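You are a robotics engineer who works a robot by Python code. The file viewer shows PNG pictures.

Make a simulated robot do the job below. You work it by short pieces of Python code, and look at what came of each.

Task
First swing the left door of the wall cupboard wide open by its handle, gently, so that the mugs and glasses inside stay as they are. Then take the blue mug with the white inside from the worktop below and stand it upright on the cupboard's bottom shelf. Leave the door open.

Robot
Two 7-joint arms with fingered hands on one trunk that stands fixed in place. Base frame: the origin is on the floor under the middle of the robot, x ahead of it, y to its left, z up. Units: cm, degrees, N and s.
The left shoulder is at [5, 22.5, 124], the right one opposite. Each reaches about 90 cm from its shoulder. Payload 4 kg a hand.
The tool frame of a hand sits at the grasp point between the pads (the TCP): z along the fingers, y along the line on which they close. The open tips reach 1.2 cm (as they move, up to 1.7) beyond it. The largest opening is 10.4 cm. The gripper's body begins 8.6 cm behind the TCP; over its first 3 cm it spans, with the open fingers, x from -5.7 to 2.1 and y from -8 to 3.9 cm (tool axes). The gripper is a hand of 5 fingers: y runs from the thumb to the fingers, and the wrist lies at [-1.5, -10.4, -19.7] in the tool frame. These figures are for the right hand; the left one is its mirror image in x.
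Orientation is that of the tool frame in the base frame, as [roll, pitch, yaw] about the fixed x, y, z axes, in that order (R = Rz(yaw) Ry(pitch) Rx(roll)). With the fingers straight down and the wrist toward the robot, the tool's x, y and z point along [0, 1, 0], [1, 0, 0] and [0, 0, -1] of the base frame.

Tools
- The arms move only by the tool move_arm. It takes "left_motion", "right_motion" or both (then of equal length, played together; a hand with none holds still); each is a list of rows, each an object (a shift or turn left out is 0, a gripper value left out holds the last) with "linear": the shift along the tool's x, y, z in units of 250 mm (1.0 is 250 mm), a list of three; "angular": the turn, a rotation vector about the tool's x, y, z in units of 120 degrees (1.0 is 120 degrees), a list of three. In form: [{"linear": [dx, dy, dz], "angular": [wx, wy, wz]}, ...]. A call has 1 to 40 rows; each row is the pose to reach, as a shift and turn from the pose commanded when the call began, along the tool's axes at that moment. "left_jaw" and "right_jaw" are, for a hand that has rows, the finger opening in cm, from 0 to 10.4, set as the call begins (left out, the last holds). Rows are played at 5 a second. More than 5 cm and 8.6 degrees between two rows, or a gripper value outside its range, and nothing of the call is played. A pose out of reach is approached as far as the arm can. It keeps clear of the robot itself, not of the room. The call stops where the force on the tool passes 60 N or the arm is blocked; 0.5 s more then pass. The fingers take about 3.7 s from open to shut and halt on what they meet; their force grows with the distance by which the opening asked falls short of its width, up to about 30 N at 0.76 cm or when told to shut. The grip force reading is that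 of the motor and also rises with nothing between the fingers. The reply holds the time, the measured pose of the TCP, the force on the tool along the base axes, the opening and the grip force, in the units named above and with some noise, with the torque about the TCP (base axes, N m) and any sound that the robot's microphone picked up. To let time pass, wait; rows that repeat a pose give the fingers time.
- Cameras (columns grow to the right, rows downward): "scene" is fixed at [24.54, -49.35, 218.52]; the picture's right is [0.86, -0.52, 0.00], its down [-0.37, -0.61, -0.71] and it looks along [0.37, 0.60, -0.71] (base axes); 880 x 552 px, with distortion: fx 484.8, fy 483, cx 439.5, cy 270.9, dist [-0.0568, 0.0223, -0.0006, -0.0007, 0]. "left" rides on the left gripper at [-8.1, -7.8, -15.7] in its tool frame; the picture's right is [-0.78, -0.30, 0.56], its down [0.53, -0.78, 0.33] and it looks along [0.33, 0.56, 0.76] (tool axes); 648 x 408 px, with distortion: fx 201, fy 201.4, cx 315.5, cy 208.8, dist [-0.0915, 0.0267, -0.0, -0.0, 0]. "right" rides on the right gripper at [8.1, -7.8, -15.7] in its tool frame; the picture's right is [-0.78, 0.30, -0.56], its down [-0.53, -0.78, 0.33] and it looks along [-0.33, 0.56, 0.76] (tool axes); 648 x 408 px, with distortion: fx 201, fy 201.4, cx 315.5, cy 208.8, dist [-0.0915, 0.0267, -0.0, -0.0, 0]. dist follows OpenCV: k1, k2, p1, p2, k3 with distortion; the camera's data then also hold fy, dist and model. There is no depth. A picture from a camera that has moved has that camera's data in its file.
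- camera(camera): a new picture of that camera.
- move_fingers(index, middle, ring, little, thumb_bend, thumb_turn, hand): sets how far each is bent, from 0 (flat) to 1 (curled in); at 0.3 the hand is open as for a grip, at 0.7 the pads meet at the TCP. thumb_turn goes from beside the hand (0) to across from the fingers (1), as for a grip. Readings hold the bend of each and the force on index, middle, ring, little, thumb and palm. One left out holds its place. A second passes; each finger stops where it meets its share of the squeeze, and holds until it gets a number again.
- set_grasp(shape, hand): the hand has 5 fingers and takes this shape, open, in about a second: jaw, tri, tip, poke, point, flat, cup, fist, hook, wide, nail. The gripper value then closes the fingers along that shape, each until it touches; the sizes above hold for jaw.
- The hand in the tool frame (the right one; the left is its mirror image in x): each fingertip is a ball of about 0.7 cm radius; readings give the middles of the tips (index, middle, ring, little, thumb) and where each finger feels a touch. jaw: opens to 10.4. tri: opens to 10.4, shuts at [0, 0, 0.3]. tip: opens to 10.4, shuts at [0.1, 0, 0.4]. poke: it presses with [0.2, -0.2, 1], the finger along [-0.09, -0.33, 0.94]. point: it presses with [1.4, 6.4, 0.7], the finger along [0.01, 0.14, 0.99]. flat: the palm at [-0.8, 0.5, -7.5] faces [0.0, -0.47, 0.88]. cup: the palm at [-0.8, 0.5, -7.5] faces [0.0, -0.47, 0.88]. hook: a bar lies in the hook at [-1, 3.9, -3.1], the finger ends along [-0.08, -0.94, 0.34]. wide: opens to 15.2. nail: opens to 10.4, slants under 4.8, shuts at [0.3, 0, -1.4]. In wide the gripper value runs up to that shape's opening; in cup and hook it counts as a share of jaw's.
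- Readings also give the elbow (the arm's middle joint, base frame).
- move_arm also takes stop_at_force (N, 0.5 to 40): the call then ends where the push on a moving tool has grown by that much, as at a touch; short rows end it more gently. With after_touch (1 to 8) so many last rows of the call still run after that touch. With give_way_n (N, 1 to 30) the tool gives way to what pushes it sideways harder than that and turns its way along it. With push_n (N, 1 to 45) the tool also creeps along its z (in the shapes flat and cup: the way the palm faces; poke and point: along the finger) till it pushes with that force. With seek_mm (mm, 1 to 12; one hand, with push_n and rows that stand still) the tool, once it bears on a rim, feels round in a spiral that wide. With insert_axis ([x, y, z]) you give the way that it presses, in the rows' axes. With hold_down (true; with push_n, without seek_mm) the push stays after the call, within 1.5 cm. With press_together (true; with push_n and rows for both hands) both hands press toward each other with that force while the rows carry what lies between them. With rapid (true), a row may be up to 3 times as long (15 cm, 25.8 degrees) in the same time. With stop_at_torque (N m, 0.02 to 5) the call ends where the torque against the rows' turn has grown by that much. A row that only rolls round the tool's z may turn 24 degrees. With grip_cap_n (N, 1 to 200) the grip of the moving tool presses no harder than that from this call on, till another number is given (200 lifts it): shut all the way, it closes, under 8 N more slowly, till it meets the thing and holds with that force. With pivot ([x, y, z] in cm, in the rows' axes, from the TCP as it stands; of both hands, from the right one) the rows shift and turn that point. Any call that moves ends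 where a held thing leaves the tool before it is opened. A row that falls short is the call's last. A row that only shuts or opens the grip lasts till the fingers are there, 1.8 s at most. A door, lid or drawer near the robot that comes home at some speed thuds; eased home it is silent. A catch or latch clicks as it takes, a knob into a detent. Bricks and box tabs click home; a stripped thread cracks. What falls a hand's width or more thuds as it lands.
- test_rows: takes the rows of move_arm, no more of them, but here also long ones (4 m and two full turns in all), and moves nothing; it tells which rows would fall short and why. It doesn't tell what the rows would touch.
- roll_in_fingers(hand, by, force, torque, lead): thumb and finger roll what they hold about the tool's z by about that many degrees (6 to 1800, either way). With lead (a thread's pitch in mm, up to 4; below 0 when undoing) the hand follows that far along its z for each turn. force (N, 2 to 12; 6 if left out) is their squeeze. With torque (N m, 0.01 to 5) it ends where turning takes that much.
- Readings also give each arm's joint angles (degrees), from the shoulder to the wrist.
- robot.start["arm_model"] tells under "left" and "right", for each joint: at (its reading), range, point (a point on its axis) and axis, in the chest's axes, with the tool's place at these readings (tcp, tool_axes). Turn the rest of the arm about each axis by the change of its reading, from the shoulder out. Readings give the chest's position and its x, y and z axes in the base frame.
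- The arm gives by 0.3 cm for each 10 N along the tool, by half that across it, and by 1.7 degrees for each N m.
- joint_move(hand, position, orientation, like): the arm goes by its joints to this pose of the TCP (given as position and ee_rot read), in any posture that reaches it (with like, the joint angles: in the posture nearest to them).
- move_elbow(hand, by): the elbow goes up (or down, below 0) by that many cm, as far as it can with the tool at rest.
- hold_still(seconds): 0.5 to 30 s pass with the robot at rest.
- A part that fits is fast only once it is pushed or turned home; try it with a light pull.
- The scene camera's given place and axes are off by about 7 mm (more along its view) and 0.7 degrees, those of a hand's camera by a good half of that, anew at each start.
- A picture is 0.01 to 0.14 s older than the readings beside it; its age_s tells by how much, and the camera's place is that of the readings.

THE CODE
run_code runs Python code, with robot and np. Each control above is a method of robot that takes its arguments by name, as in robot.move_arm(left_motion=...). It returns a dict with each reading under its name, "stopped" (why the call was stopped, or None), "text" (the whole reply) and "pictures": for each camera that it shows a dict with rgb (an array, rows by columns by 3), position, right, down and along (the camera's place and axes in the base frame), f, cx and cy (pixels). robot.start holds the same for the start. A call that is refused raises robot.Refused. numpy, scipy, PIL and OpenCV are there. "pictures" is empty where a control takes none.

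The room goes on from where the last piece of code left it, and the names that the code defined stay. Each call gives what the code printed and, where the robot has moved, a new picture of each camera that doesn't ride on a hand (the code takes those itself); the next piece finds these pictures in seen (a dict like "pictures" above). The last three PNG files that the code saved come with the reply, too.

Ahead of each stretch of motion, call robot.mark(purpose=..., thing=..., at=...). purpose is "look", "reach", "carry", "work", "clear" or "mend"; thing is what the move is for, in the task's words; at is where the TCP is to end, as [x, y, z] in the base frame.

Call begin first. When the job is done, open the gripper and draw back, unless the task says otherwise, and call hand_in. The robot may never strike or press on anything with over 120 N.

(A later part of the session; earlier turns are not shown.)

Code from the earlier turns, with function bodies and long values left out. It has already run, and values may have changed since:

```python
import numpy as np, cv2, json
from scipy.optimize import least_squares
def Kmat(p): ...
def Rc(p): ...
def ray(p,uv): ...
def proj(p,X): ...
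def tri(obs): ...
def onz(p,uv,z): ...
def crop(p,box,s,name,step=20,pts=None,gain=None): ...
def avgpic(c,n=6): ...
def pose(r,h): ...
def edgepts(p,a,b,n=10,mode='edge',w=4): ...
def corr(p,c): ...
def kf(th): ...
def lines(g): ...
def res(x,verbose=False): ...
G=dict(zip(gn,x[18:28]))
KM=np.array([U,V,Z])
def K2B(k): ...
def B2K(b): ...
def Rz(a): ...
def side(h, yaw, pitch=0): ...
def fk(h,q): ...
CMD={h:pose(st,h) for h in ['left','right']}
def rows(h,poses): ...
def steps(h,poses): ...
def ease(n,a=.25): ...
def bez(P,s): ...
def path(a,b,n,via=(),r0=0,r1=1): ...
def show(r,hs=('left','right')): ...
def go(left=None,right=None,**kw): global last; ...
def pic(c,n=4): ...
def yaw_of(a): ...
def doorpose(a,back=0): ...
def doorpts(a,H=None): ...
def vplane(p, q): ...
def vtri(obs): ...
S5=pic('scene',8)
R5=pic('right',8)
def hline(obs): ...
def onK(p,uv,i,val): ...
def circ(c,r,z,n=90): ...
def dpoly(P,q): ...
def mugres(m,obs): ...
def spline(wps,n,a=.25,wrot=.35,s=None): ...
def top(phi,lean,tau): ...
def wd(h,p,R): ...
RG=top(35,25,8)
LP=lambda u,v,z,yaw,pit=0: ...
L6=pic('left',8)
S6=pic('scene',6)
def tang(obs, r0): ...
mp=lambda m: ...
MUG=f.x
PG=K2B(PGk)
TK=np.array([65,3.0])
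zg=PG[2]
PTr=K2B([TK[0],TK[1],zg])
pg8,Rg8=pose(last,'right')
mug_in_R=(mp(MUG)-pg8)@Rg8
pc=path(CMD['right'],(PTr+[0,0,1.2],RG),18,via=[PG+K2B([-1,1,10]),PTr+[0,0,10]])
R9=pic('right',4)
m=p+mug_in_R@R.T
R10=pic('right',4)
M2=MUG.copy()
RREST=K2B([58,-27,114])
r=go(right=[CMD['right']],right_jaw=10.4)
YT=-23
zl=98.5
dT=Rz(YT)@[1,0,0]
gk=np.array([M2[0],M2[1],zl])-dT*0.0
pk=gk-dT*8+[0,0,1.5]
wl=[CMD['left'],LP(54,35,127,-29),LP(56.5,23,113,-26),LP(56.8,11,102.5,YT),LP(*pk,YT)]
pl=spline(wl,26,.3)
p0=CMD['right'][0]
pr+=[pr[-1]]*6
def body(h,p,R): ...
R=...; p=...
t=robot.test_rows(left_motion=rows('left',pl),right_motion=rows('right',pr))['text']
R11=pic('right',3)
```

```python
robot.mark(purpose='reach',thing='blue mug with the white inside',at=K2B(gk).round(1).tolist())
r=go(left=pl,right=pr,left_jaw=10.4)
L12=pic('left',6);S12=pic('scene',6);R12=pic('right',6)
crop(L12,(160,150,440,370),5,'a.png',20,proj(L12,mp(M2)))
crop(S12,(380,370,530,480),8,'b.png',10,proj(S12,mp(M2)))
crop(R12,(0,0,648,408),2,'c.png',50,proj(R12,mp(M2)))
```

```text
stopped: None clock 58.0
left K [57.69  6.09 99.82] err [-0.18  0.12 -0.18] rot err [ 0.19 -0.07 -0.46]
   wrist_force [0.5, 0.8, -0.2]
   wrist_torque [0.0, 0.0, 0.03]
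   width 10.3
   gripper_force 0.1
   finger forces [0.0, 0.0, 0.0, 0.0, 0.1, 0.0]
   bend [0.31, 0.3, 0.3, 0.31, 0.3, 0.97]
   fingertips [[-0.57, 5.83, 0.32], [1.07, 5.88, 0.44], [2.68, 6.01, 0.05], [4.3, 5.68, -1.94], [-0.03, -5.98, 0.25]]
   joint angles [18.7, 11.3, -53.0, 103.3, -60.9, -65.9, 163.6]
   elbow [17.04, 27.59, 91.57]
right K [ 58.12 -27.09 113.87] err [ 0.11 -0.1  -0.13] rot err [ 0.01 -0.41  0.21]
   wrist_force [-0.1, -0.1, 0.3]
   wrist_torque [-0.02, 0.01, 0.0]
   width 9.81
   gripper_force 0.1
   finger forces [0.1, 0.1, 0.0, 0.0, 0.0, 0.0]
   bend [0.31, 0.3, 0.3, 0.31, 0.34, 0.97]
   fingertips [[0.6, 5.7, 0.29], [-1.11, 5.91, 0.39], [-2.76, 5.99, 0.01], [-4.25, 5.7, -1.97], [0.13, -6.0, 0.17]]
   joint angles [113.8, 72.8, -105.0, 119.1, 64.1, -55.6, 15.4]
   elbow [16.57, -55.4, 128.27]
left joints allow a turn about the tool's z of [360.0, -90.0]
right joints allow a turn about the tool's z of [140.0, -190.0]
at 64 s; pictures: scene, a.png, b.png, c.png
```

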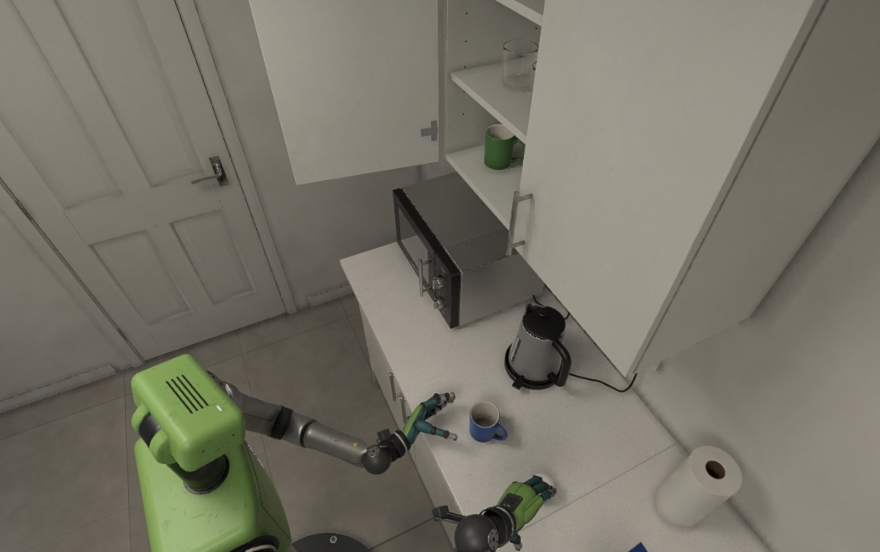

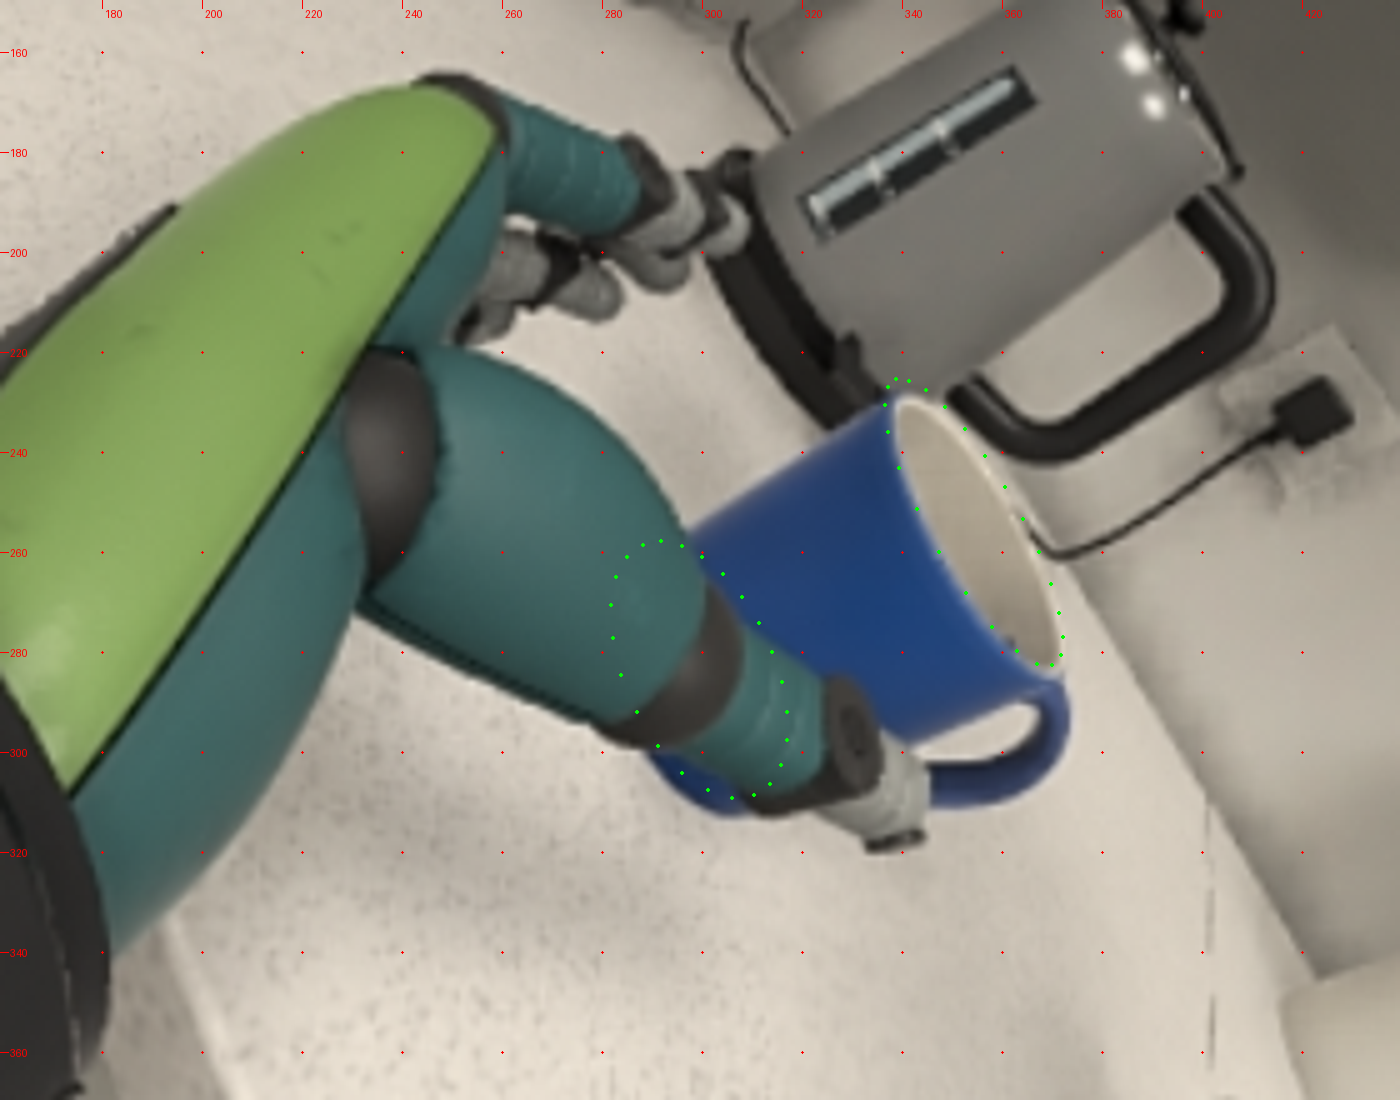

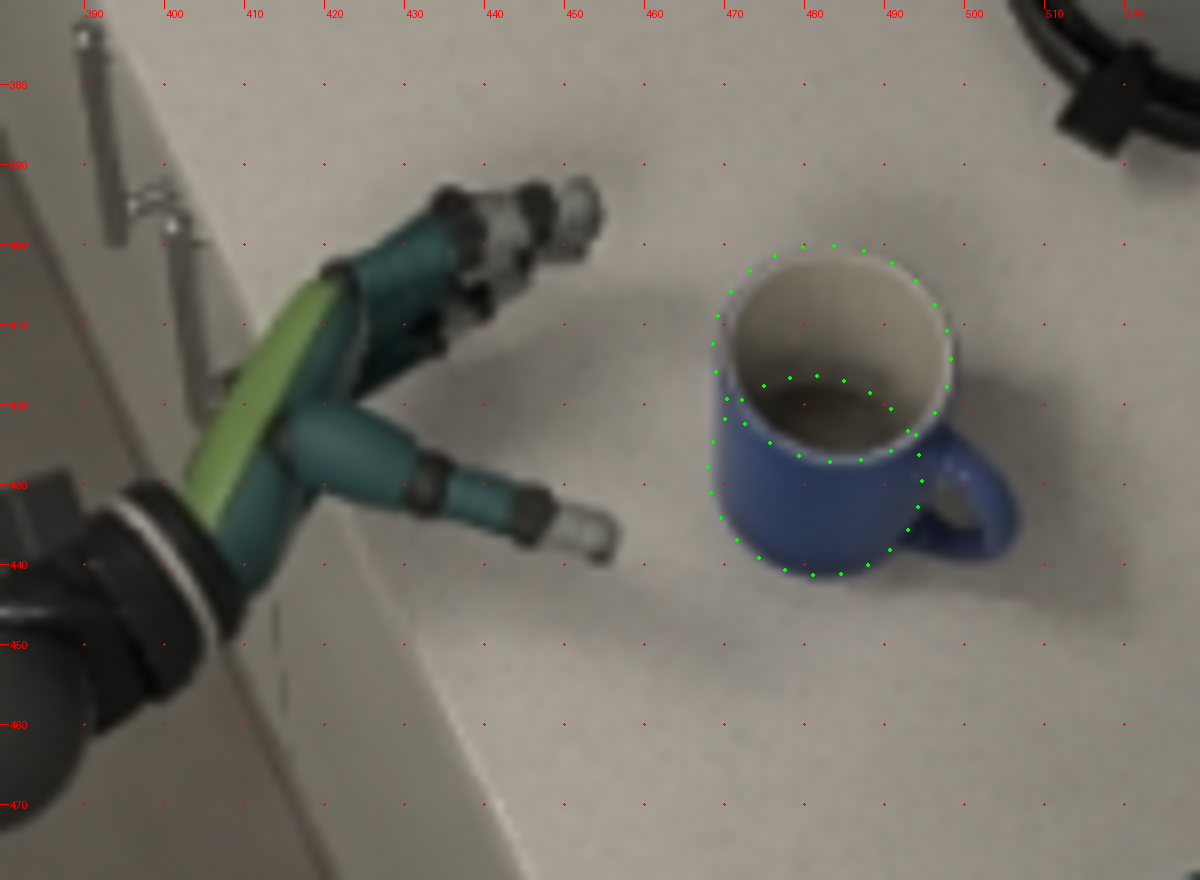

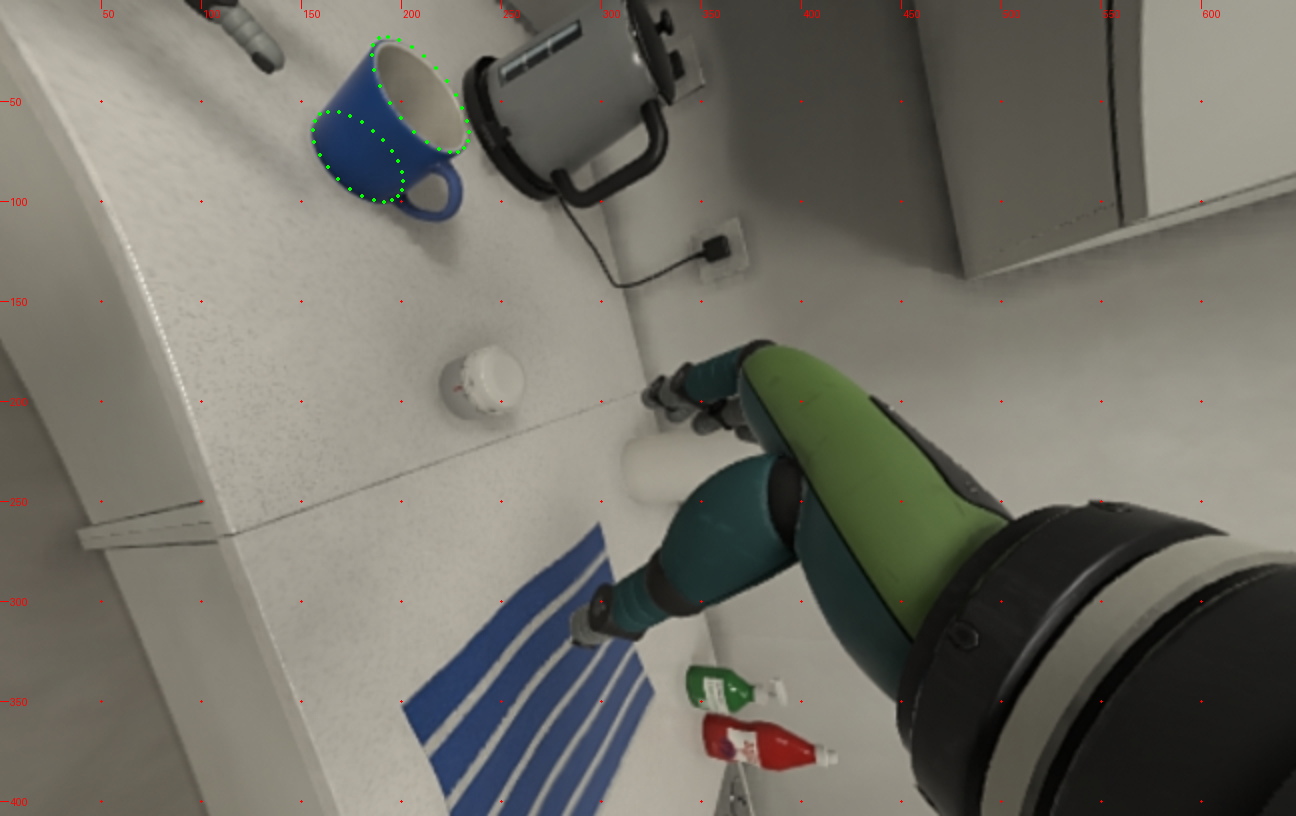

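```python
ob12=[(L12,[(337.8,232),(340,228),(348,231),(357,241.5),(366.5,260),(371.5,277),(370,284.5),(363,281.5),(352,269),(342,251)],[(302,254),(320,241.5),(345,296),(358,290),(305,312.7),(296,308.5)]),
(S12,[(469.3,413),(473.5,403.5),(483.5,400),(494,404),(498.6,414),(494,424),(484,427.5),(474,423.5)],[(468.4,428),(472,437.5),(482,441.6),(491,438.5)])]
f=least_squares(lambda m:np.r_[mugres(m,ob12),(m[4:]-[3.88,3.71])*10],M2);print(f.x,f.fun);M3=f.x
X,e=tri([(S12,(503.5,431)),(L12,(371,292)),(R12,(228,92))]);k=B2K(X);d=k[:2]-M3[:2];print(k,e,np.linalg.norm(d),np.degrees(np.arctan2(d[1],d[0])))
k=vtri([(S12,[(506.7,435)]),(L12,[(364,308)]),(R12,[(225,108)])]);d=k-M3[:2];print(k,np.linalg.norm(d),np.degrees(np.arctan2(d[1],d[0])))
q=edgepts(R12,(125,265),(315,198),mode='dark');print('seam z',[round(onK(R12,uv,1,G['vs'])[2],2) for uv in q])
gk=np.array([M3[0],M3[1],98.6])+dT*0.0
GL=LP(*gk,YT)
pin=path(CMD['left'],GL,9,via=[K2B(gk-dT*4+[0,0,.2])])
SH=np.array([86.2,36.0]);dz=144.25-91.4
for ys in (-18,):
    tp=pin+[LP(gk[0],gk[1]+1,106,YT),LP(64,15,124,-21),LP(65,29,146,-19),LP(72,35,gk[2]+dz+2.5,ys),LP(80,36,gk[2]+dz+1.5,ys),LP(*SH,gk[2]+dz+1,ys),LP(*SH,gk[2]+dz,ys)]
    print([round(wd('left',*q),1) for q in tp]);print(robot.test_rows(left_motion=rows('left',tp))['text'])
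for u in (86.6,87,87.5):
    print(u,robot.test_rows(left_motion=rows('left',tp+[LP(u,36,gk[2]+dz+.7,-18)]))['text'].split('\n')[0])
```

```text
[ 65.26   2.57  91.3  100.7    3.87   3.64] [-0.28 -0.15  0.71  0.64 -0.43 -0.97 -0.16  0.13  0.44  0.5   1.42  0.74 -0.45 -0.08 -0.85 -0.18  0.13  1.06  1.29  1.02 -0.09 -0.86 -0.63 -0.34 -0.46  0.41
  1.23  0.95 -0.09 -0.74]
[67.76 -2.86 99.26] [array([-1.3, -0.7]), array([ 0.3, -1. ]), array([0.9, 2.9])] 5.9735742069622875 -65.26033374742211
[67.92 -4.5 ] 7.550462623178615 -69.42753446092323
seam z [np.float64(88.62), np.float64(88.46), np.float64(88.09), np.float64(88.03), np.float64(87.74), np.float64(87.89), np.float64(87.5), np.float64(87.66), np.float64(87.11), np.float64(87.28)]
[np.float64(45.8), np.float64(46.6), np.float64(47.8), np.float64(48.9), np.float64(50.0), np.float64(51.1), np.float64(52.2), np.float64(52.9), np.float64(53.1), np.float64(49.4), np.float64(40.3), np.float64(45.0), np.float64(55.6), np.float64(62.3), np.float64(67.6), np.float64(67.2)]
every row is in reach
left fingertips at the last pose, as now bent (base frame): [[91.5, 33.2, 152.0], [91.6, 33.3, 150.3], [91.4, 33.5, 148.7], [89.5, 34.0, 147.1], [86.7, 22.5, 151.4]]
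86.6 every row is in reach
87 every row is in reach
87.5 every row is in reach
at 67 s; pictures: scene
```

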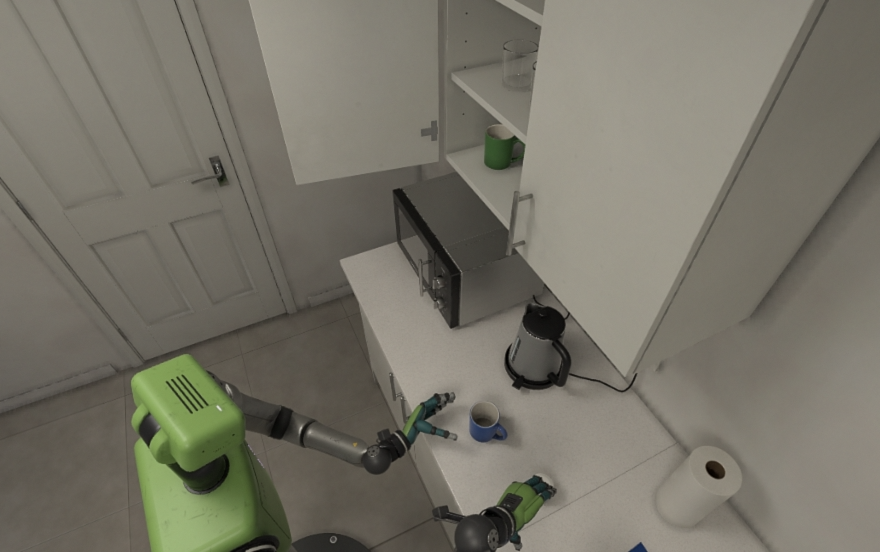

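```python
gk=np.array([M3[0],M3[1],98.65])-dT*0.05
GL=LP(*gk,YT)
pin=path(CMD['left'],GL,8,via=[K2B(gk-dT*4+[0,0,.3])])
r=go(left=pin)
if not r['stopped'] and max(r['left_finger forces'])<1 and np.linalg.norm(r['left_wrist_force'])<3:
    r=go(left=[CMD['left']],left_jaw=6.4,grip_cap_n=20)
pg13,Rg13=pose(last,'left')
L13=pic('left',2);S13=pic('scene',2);R13=pic('right',1)
crop(L13,(160,150,440,370),5,'a.png',20,proj(L13,mp(M3)))
crop(S13,(380,370,530,480),8,'b.png',10,proj(S13,mp(M3)))
crop(R13,(0,0,324,204),4,'c.png',50,proj(R13,mp(M3)))
```

```text
stopped: None clock 70.8
left K [65.11  2.56 98.49] err [-0.11 -0.02 -0.16] rot err [ 0.15 -0.14 -0.46]
   wrist_force [0.2, 0.9, 0.1]
   wrist_torque [-0.01, 0.01, -0.04]
   width 10.3
   gripper_force 0.0
   finger forces [0.1, 0.0, 0.0, 0.1, 0.1, 0.1]
   bend [0.31, 0.3, 0.3, 0.31, 0.3, 0.97]
   fingertips [[-0.57, 5.83, 0.32], [1.07, 5.88, 0.44], [2.68, 6.01, 0.05], [4.3, 5.68, -1.94], [-0.03, -5.98, 0.25]]
   joint angles [27.1, 2.8, -52.2, 85.0, -61.8, -61.3, 169.2]
   elbow [22.27, 22.69, 93.56]
left joints allow a turn about the tool's z of [360.0, -70.0]
stopped: None clock 72.4
left K [65.07  2.52 98.49] err [-0.16 -0.06 -0.16] rot err [ 0.19 -0.23 -0.46]
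   wrist_force [-0.4, -0.8, 0.0]
   wrist_torque [0.08, -0.05, 0.01]
   width 7.38
   gripper_force 20.1
   finger forces [10.4, 5.0, 2.2, 0.7, 18.9, 0.0]
   bend [0.41, 0.41, 0.42, 0.46, 0.43, 0.99]
   fingertips [[-0.58, 4.34, 0.36], [1.1, 4.41, 0.44], [2.91, 4.44, 0.01], [4.21, 4.06, -1.2], [-0.01, -4.33, 0.26]]
   joint angles [27.0, 2.8, -52.3, 85.1, -61.8, -61.3, 169.1]
   elbow [22.08, 22.76, 93.17]
left_mean force [0.24, -0.28, 0.06]
left_touch [[-0.62, 3.99, 0.39], [1.09, 4.07, 0.48], [2.66, 3.84, 0.14], [4.2, 3.66, -0.96], [0.04, -3.85, 0.12]]
right_mean force [-0.17, -0.08, -0.25]
left joints allow a turn about the tool's z of [360.0, -70.0]
at 74 s; pictures: scene, a.png, b.png, c.png
```

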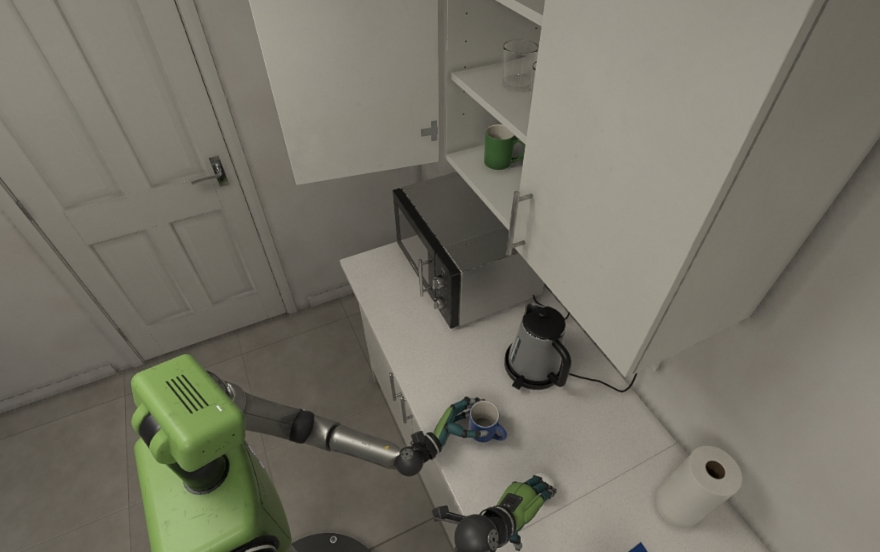

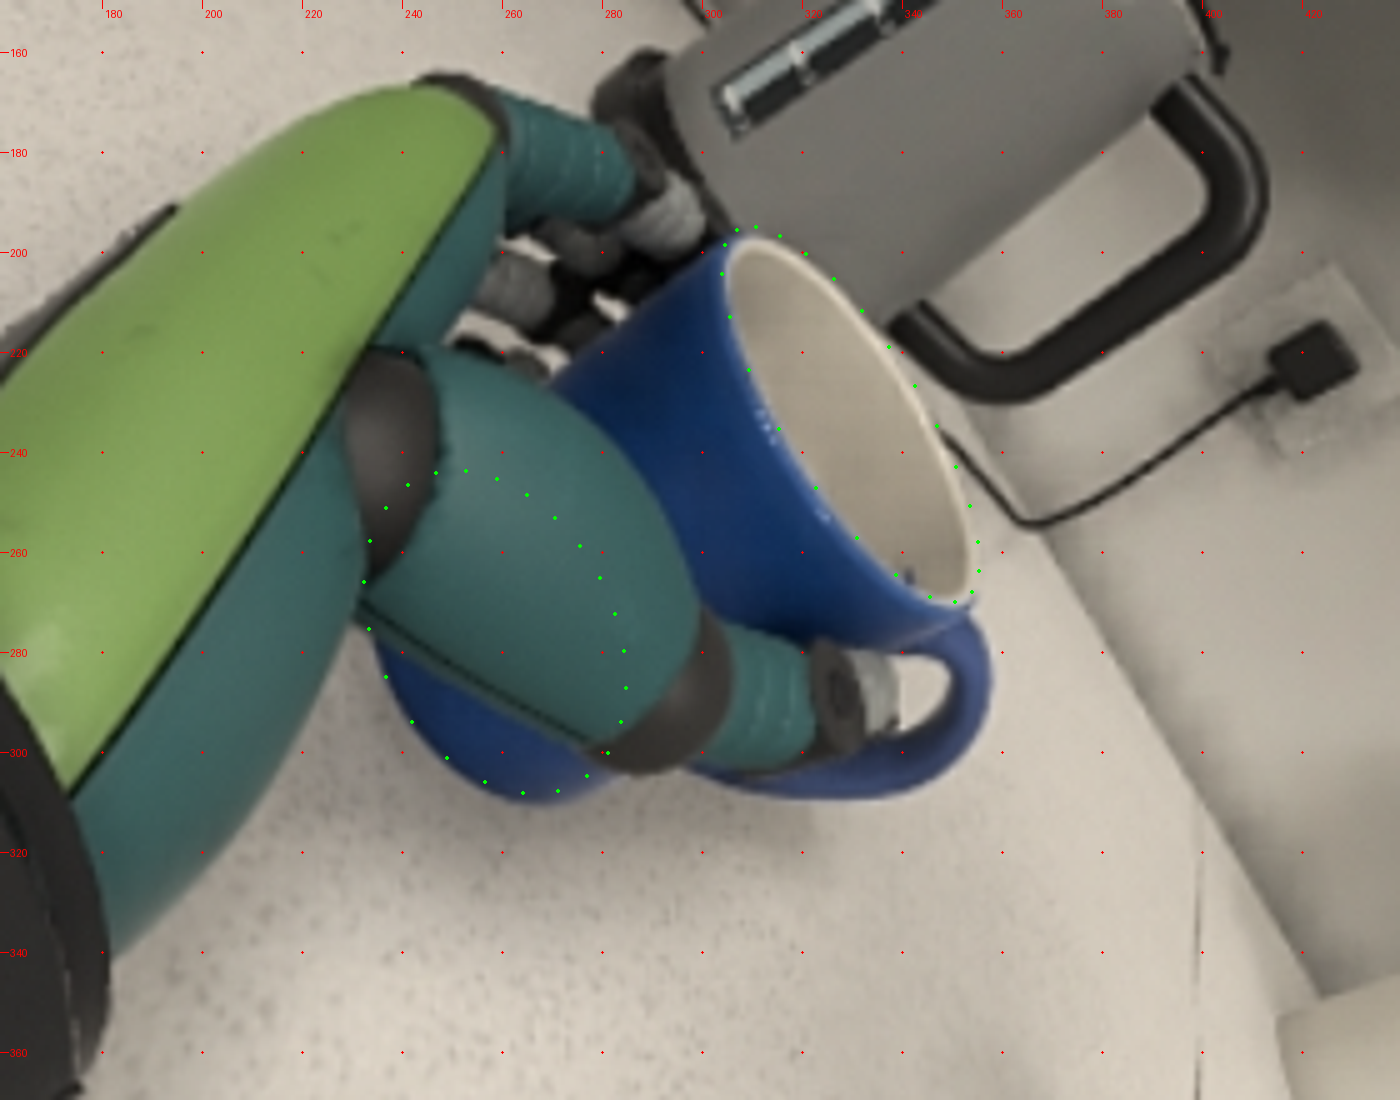

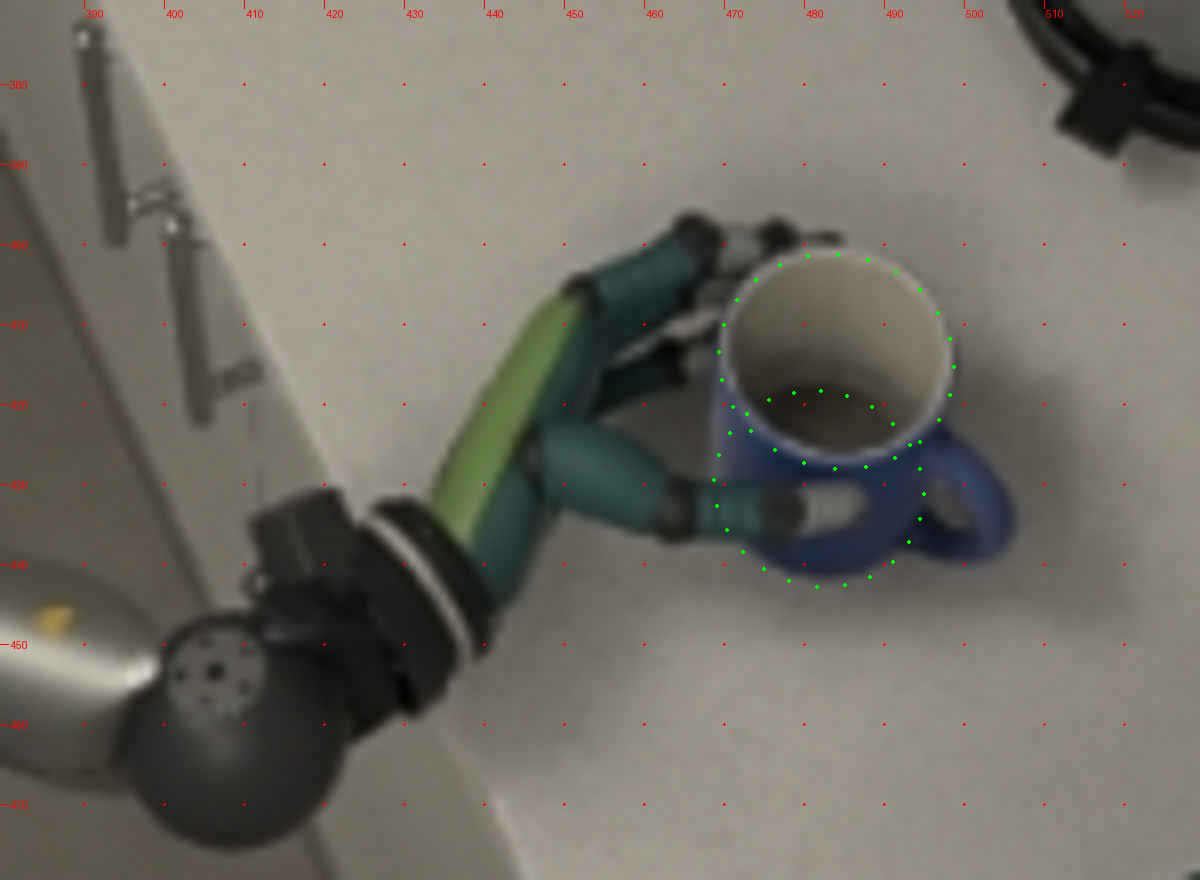

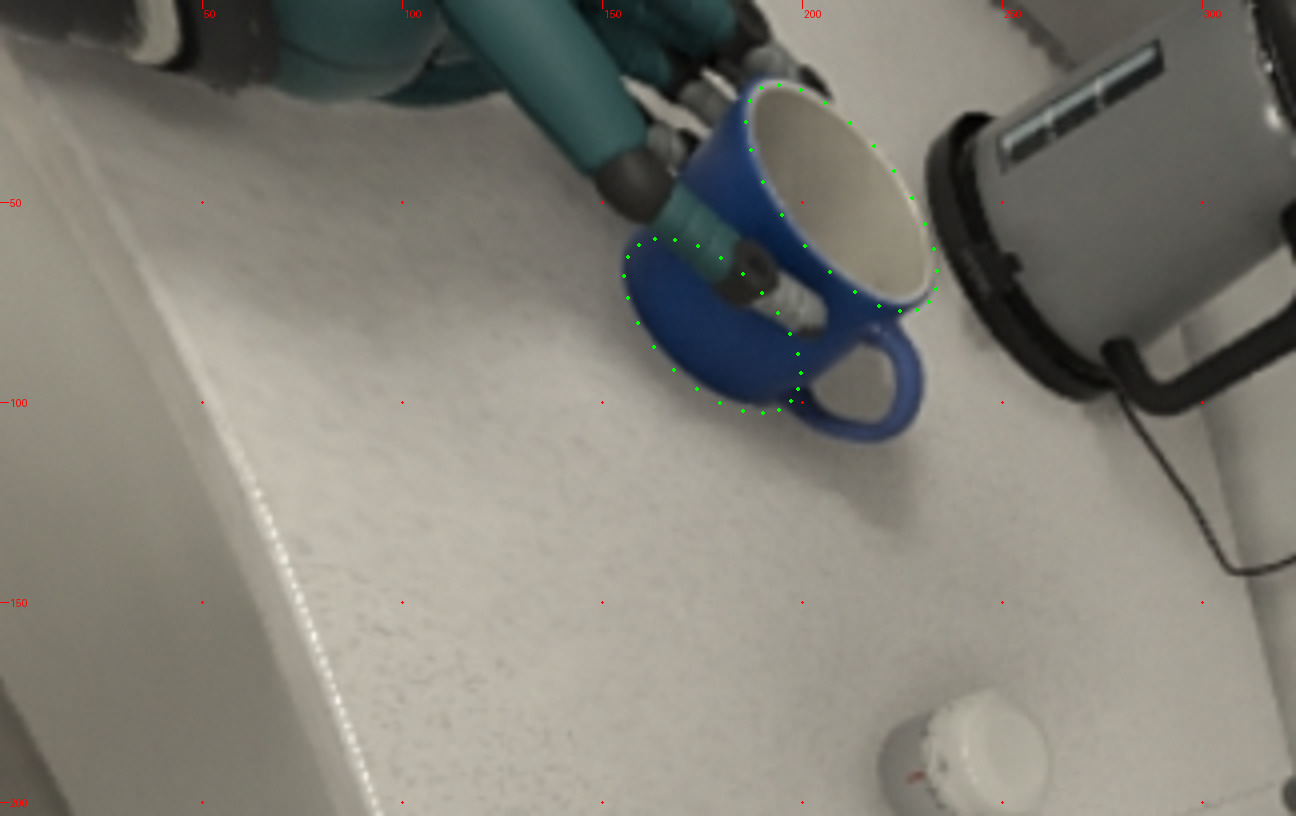

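```python
SH=np.array([86.5,36.0]);YS=-18;zs=gk[2]+144.25-91.4
robot.mark(purpose='carry',thing='blue mug with the white inside',at=K2B([*SH,zs]).round(1).tolist())
mug_in_L=(mp(M3)-pg13)@Rg13
pc=path(CMD['left'],LP(73,35.5,zs+2.2,YS),28,via=[K2B([65,2.6,117]),K2B([63,24,142]),K2B([62,34,zs+3])])
print(steps('left',pc))
for p,R in pc[::3]:print(B2K(p))
t=robot.test_rows(left_motion=rows('left',pc+[LP(*SH,zs+1,YS),LP(*SH,zs,YS)]))['text'];print(t)
if t.startswith('every'): r=go(left=pc)
L14=pic('left',3);S14=pic('scene',3)
p,R=pose(last,'left');m=p+mug_in_L@R.T
sp=[K2B([80.8,v,z]) for v in (22,26,30,36,42,48,54,57.4) for z in (142.4,144.25)]
sp=np.vstack([sp,circ([91.45,48],3.7,144.25,16),circ([95.1,29.9],3.7,144.25,16)])
crop(L14,(180,100,520,380),4,'a.png',20,proj(L14,np.vstack([m,sp])))
crop(S14,(390,110,550,270),7,'b.png',10,proj(S14,np.vstack([m,sp])))
```

```text
(np.float64(4.326729169005579), np.float64(0.23809523809524347))
[65.21  2.59 98.9 ]
[ 65.14   2.95 102.75]
[ 64.83   5.58 111.65]
[ 64.33  11.34 123.09]
[ 64.01  18.22 133.7 ]
[ 64.29  24.9  142.63]
[ 65.66  30.39 149.21]
[ 68.61  33.99 152.91]
[ 71.72  35.27 153.72]
[ 73.   35.5 153.7]
every row is in reach
left fingertips at the last pose, as now bent (base frame): [[91.3, 31.9, 152.0], [91.3, 31.9, 150.3], [91.0, 32.0, 148.6], [89.8, 32.3, 147.2], [87.8, 23.9, 151.4]]
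stopped: None clock 80.9
left K [ 72.83  35.49 153.56] err [-0.17  0.01 -0.14] rot err [ 0.01 -0.1  -0.46]
   wrist_force [-0.2, -0.5, -2.8]
   wrist_torque [0.03, 0.0, 0.04]
   width 7.23
   gripper_force 19.6
   finger forces [10.5, 5.5, 2.1, 1.0, 19.0, 0.0]
   bend [0.41, 0.41, 0.42, 0.46, 0.44, 0.99]
   fingertips [[-0.58, 4.34, 0.36], [1.1, 4.41, 0.44], [2.91, 4.44, 0.01], [4.21, 4.06, -1.2], [-0.01, -4.33, 0.26]]
   joint angles [85.6, 19.0, -18.6, 75.7, 4.1, -69.7, 108.6]
   elbow [38.28, 33.29, 123.23]
left_touch [[-0.6, 3.99, 0.43], [1.06, 3.84, 0.45], [2.75, 3.85, 0.11], [4.18, 3.75, -1.01], [-0.04, -3.91, 0.1]]
left joints allow a turn about the tool's z of [170.0, -100.0]
at 83 s; pictures: scene, a.png, b.png
```

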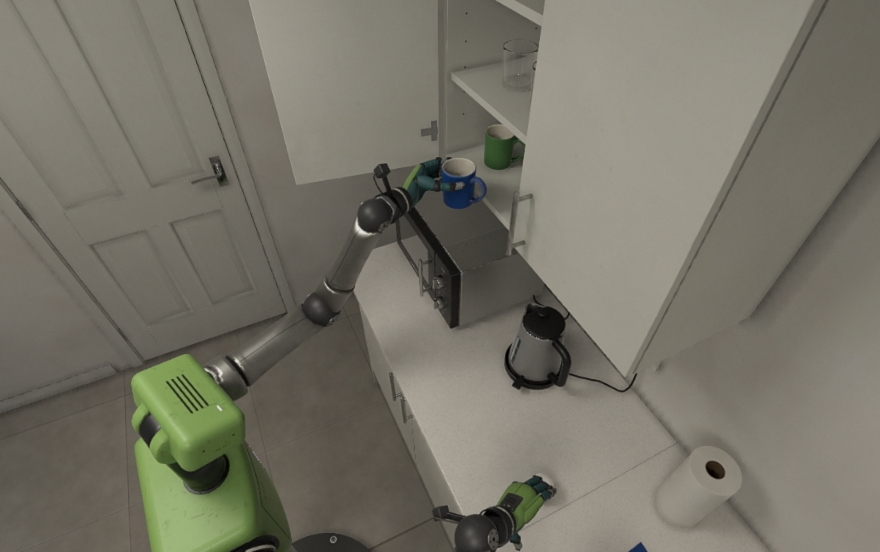

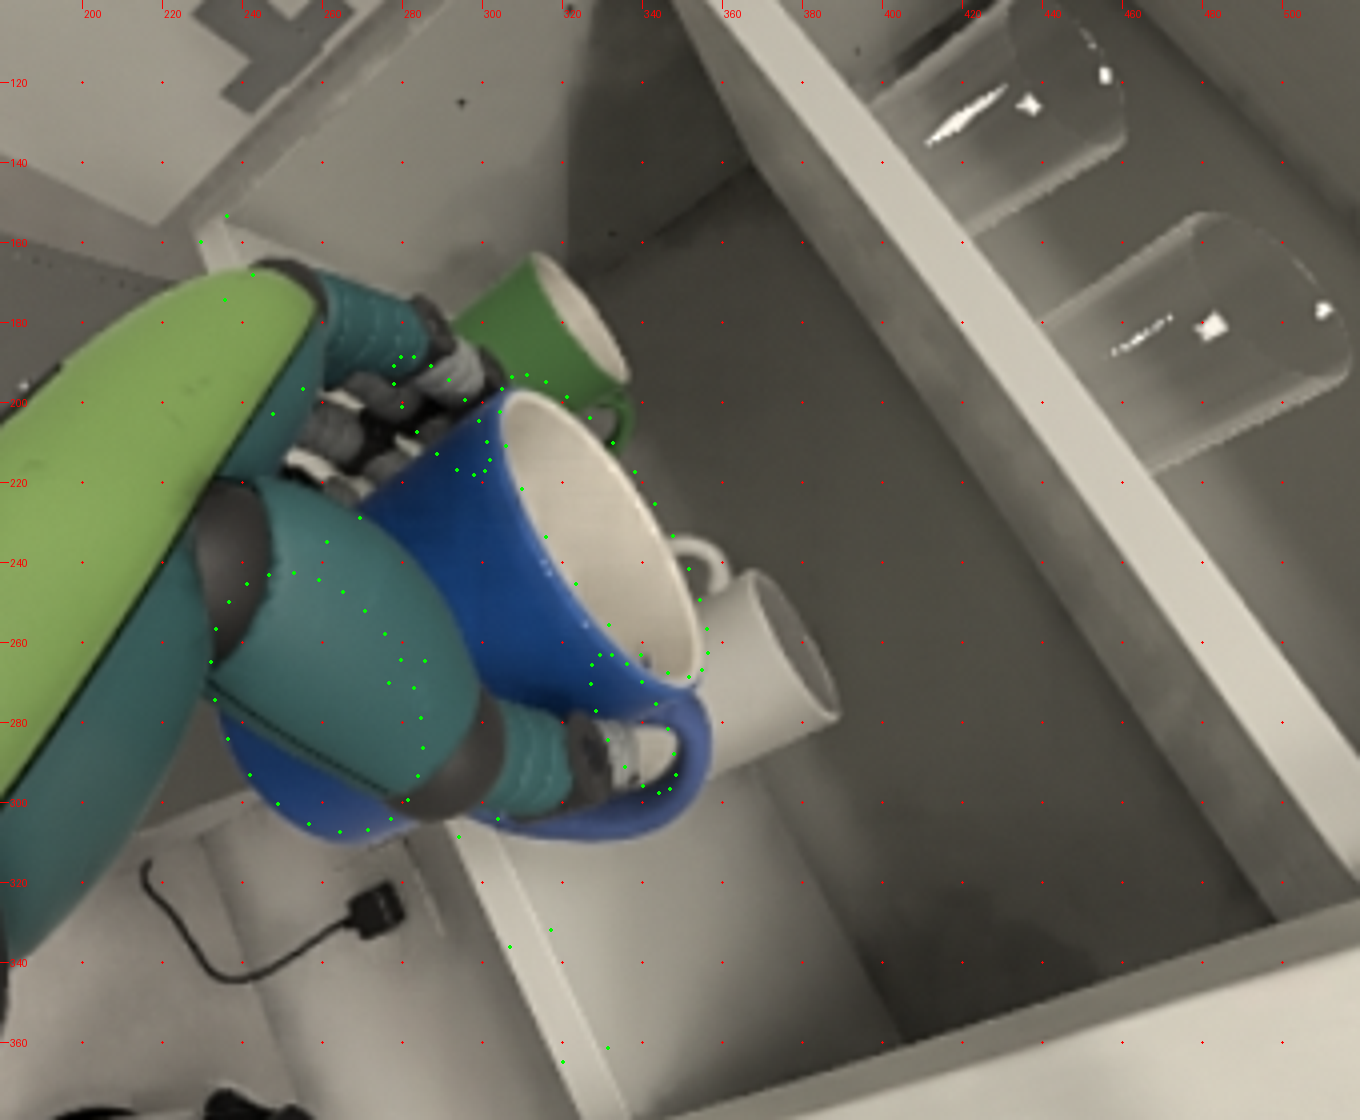

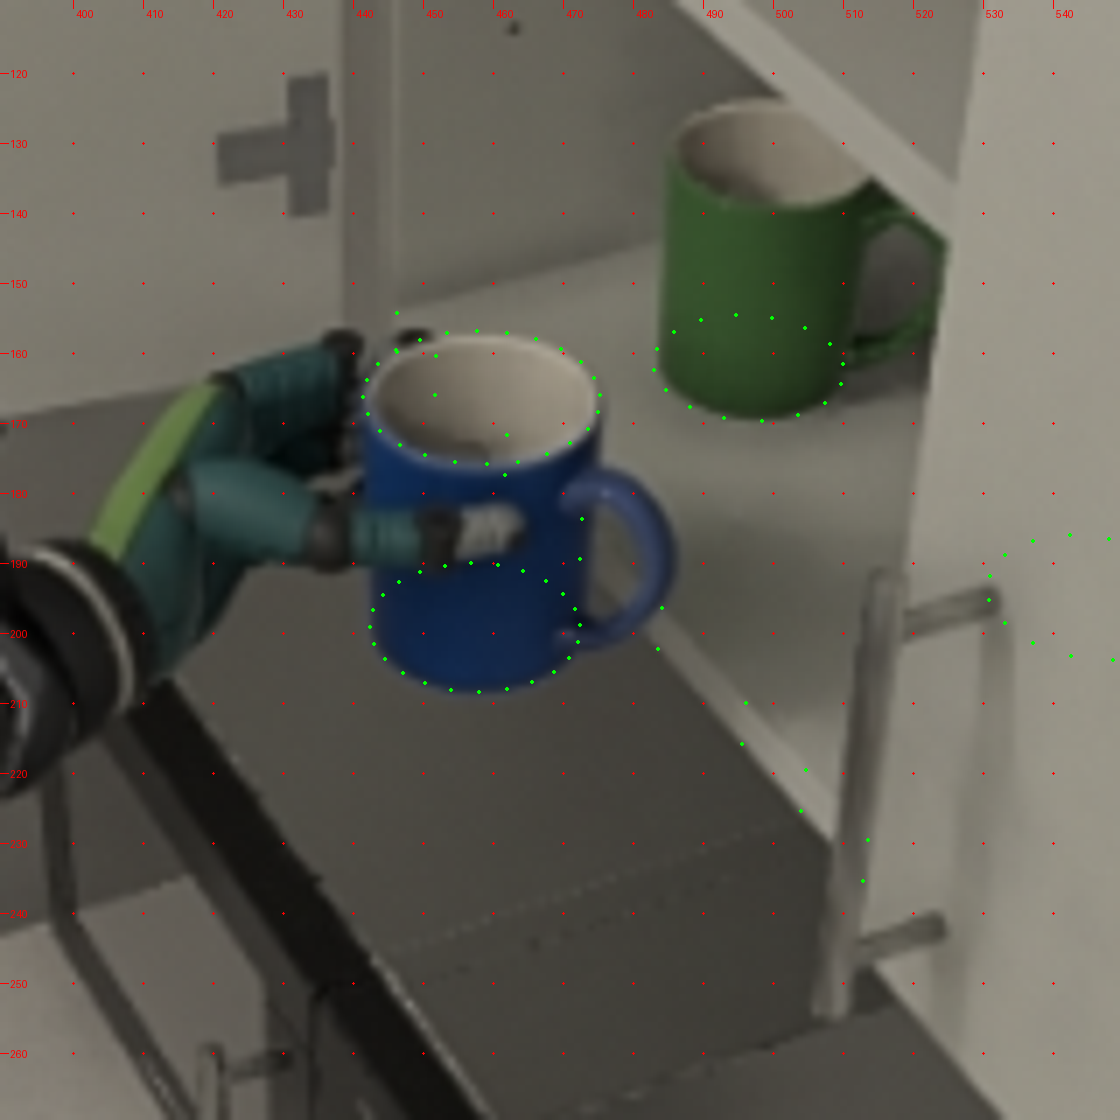

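```python
W=tang([(L6,(427.3,209.5),1),(L6,(443.3,232),-1),(R5,(295.3,5),1),(L14,(366,242),1),(L14,(388,279.7),-1)],[95,30,4]);print('white',W)
Gm=tang([(S6,(484.2,148),1),(S6,(512,147),-1),(L6,(383,167.5),1),(L6,(396,190),-1),(L14,(312,163),1),(L14,(336.5,195.5),-1)],[90,48,4]);print('green',Gm)
print('edge',hline([(S14,[(508,223),(446.5,154)]),(L14,[(307,318),(335,375)]),(L6,[(360,168),(410,240)])]),hline([(S14,[(508,223),(446.5,154)]),(L14,[(307,318),(335,375)])]))
print('bottom edge',hline([(S5,edgepts(S5,(458,173),(505,227),w=2)),(L14,edgepts(L14,(295,314),(323,375),w=3)),(L6,edgepts(L6,(352,169),(415,262),w=3))]))
SH=np.array([86.5,36.3]);YS=-26
ha=np.radians(YS-46.4);hd=np.array([np.cos(ha),np.sin(ha)])
print('handle gap',min(np.linalg.norm(SH+hd*s-W[0][:2]) for s in np.linspace(4,7.2,9))-.65-W[0][2],'body gap',np.linalg.norm(SH-W[0][:2])-3.9-W[0][2])
p,R=LP(*SH,zs,YS);print('finger gap',min(np.linalg.norm(B2K(p+R@q)[:2]-Gm[0][:2]) for q in ([0,6,.4],[0,6.6,-1.5]))-.8-Gm[0][2])
pi_=path(CMD['left'],LP(*SH,zs+.8,YS),14,via=[K2B([82,36.3,zs+2.2])],r1=.7)
print(steps('left',pi_),[round(wd('left',*q),1) for q in pi_]);print(robot.test_rows(left_motion=rows('left',pi_+[LP(*SH,zs-.8,YS)]))['text'])
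```

```text
white (array([95.51, 29.8 ,  3.98]), array([ 0.03, -0.  ,  0.02, -0.05,  0.  ]))
green (array([91.44, 47.84,  3.8 ]), array([-0.13,  0.15,  0.04,  0.05,  0.08, -0.19]))
edge [ 80.97 143.89] [ 81.61 143.2 ]
bottom edge [ 81.21 141.83]
handle gap 2.2155113667345177 body gap 3.235041674476471
finger gap 1.4102998856483668
(np.float64(1.564599674762822), np.float64(1.0810810810810845)) [np.float64(56.7), np.float64(57.3), np.float64(58.3), np.float64(59.7), np.float64(61.0), np.float64(62.2), np.float64(63.3), np.float64(64.4), np.float64(65.5), np.float64(66.4), np.float64(67.2), np.float64(67.7), np.float64(68.0), np.float64(68.1)]
every row is in reach
left fingertips at the last pose, as now bent (base frame): [[91.9, 31.9, 151.1], [91.9, 31.9, 149.5], [91.5, 32.1, 147.8], [90.4, 32.5, 146.4], [87.3, 24.5, 150.6]]
at 85 s; pictures: scene
```

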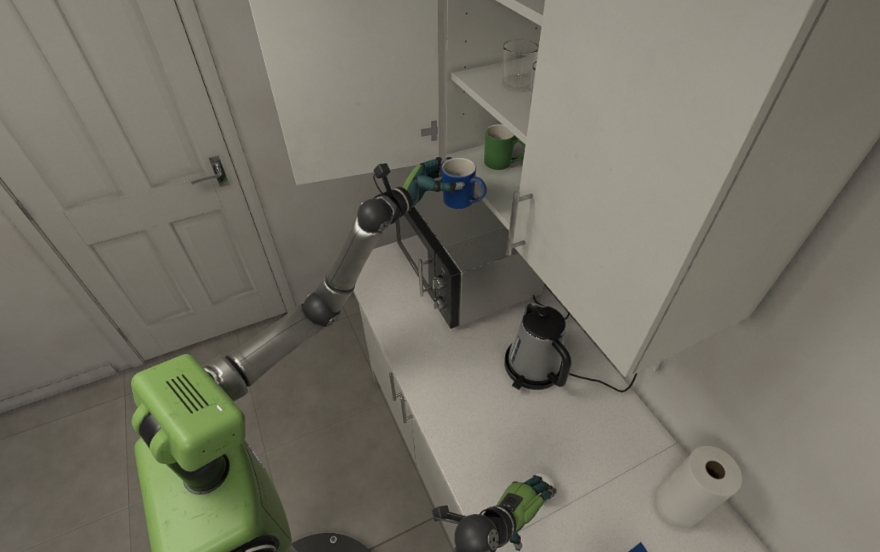

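```python
SH=np.array([86.5,35.7]);YS=-24
pi_=path(CMD['left'],LP(*SH,zs+.7,YS),14,via=[K2B([82,35.7,zs+2.0])],r1=.7)
r=go(left=pi_)
if not r['stopped'] and np.linalg.norm(r['left_wrist_force'][:2])<2.5 and r['left_wrist_force'][2]<-1:
    r=go(left=[LP(*SH,zs+z,YS) for z in np.arange(.45,-1.21,-.2)],stop_at_force=3.5)
L15=pic('left',2);S15=pic('scene',2)
p,R=pose(last,'left');m=p+mug_in_L@R.T
crop(L15,(140,100,480,400),4,'a.png',20,proj(L15,np.vstack([m,sp])))
crop(S15,(420,110,550,250),8,'b.png',10,proj(S15,np.vstack([m])))
```

```text
stopped: None clock 90.3
left K [ 86.39  35.74 152.07] err [-0.11  0.05 -0.13] rot err [ 0.17 -0.1  -0.16]
   wrist_force [-0.1, 0.3, -3.0]
   wrist_torque [0.07, 0.03, -0.01]
   width 7.13
   gripper_force 19.6
   finger forces [10.3, 5.6, 2.4, 1.1, 19.1, 0.0]
   bend [0.42, 0.41, 0.42, 0.45, 0.44, 0.99]
   fingertips [[-0.58, 4.34, 0.36], [1.1, 4.41, 0.44], [2.82, 4.32, -0.02], [4.21, 4.06, -1.2], [-0.01, -4.33, 0.26]]
   joint angles [103.5, 8.2, -18.5, 21.0, 7.9, -33.8, 99.4]
   elbow [38.56, 26.91, 134.06]
left_touch [[-0.6, 4.06, 0.39], [1.16, 3.89, 0.48], [2.78, 3.78, 0.09], [4.23, 3.64, -0.98], [0.01, -3.94, 0.12]]
left joints allow a turn about the tool's z of [50.0, 0.0]
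stopped: stopped in row 6 (left hand): the force on the tool changed by as much as was asked; the commanded pose now lies on the row's line, as far along as the tool got clock 92.3
left K [ 86.43  35.63 151.43] err [0. 0. 0.] rot err [0. 0. 0.]
   wrist_force [0.6, -0.2, -1.2]
   wrist_torque [0.04, 0.0, -0.01]
   width 7.11
   gripper_force 20.1
   finger forces [9.5, 5.3, 3.0, 1.2, 19.0, 0.0]
   bend [0.42, 0.42, 0.43, 0.45, 0.44, 0.99]
   fingertips [[-0.58, 4.34, 0.36], [1.1, 4.41, 0.44], [2.82, 4.32, -0.02], [4.31, 4.12, -1.23], [0.03, -4.41, 0.31]]
   joint angles [101.6, 8.7, -18.4, 24.0, 7.5, -34.9, 100.0]
   elbow [38.6, 26.97, 132.81]
left_touch [[-0.64, 4.07, 0.37], [1.12, 3.87, 0.45], [2.73, 3.74, 0.1], [4.26, 3.53, -1.04], [-0.03, -3.87, 0.06]]
left joints allow a turn about the tool's z of [50.0, -10.0]
stopped in row 6 (left hand) the force on the tool changed by as much as was asked; the commanded pose now lies on the row's line, as far along as the tool got
at 94 s; pictures: scene, a.png, b.png
```

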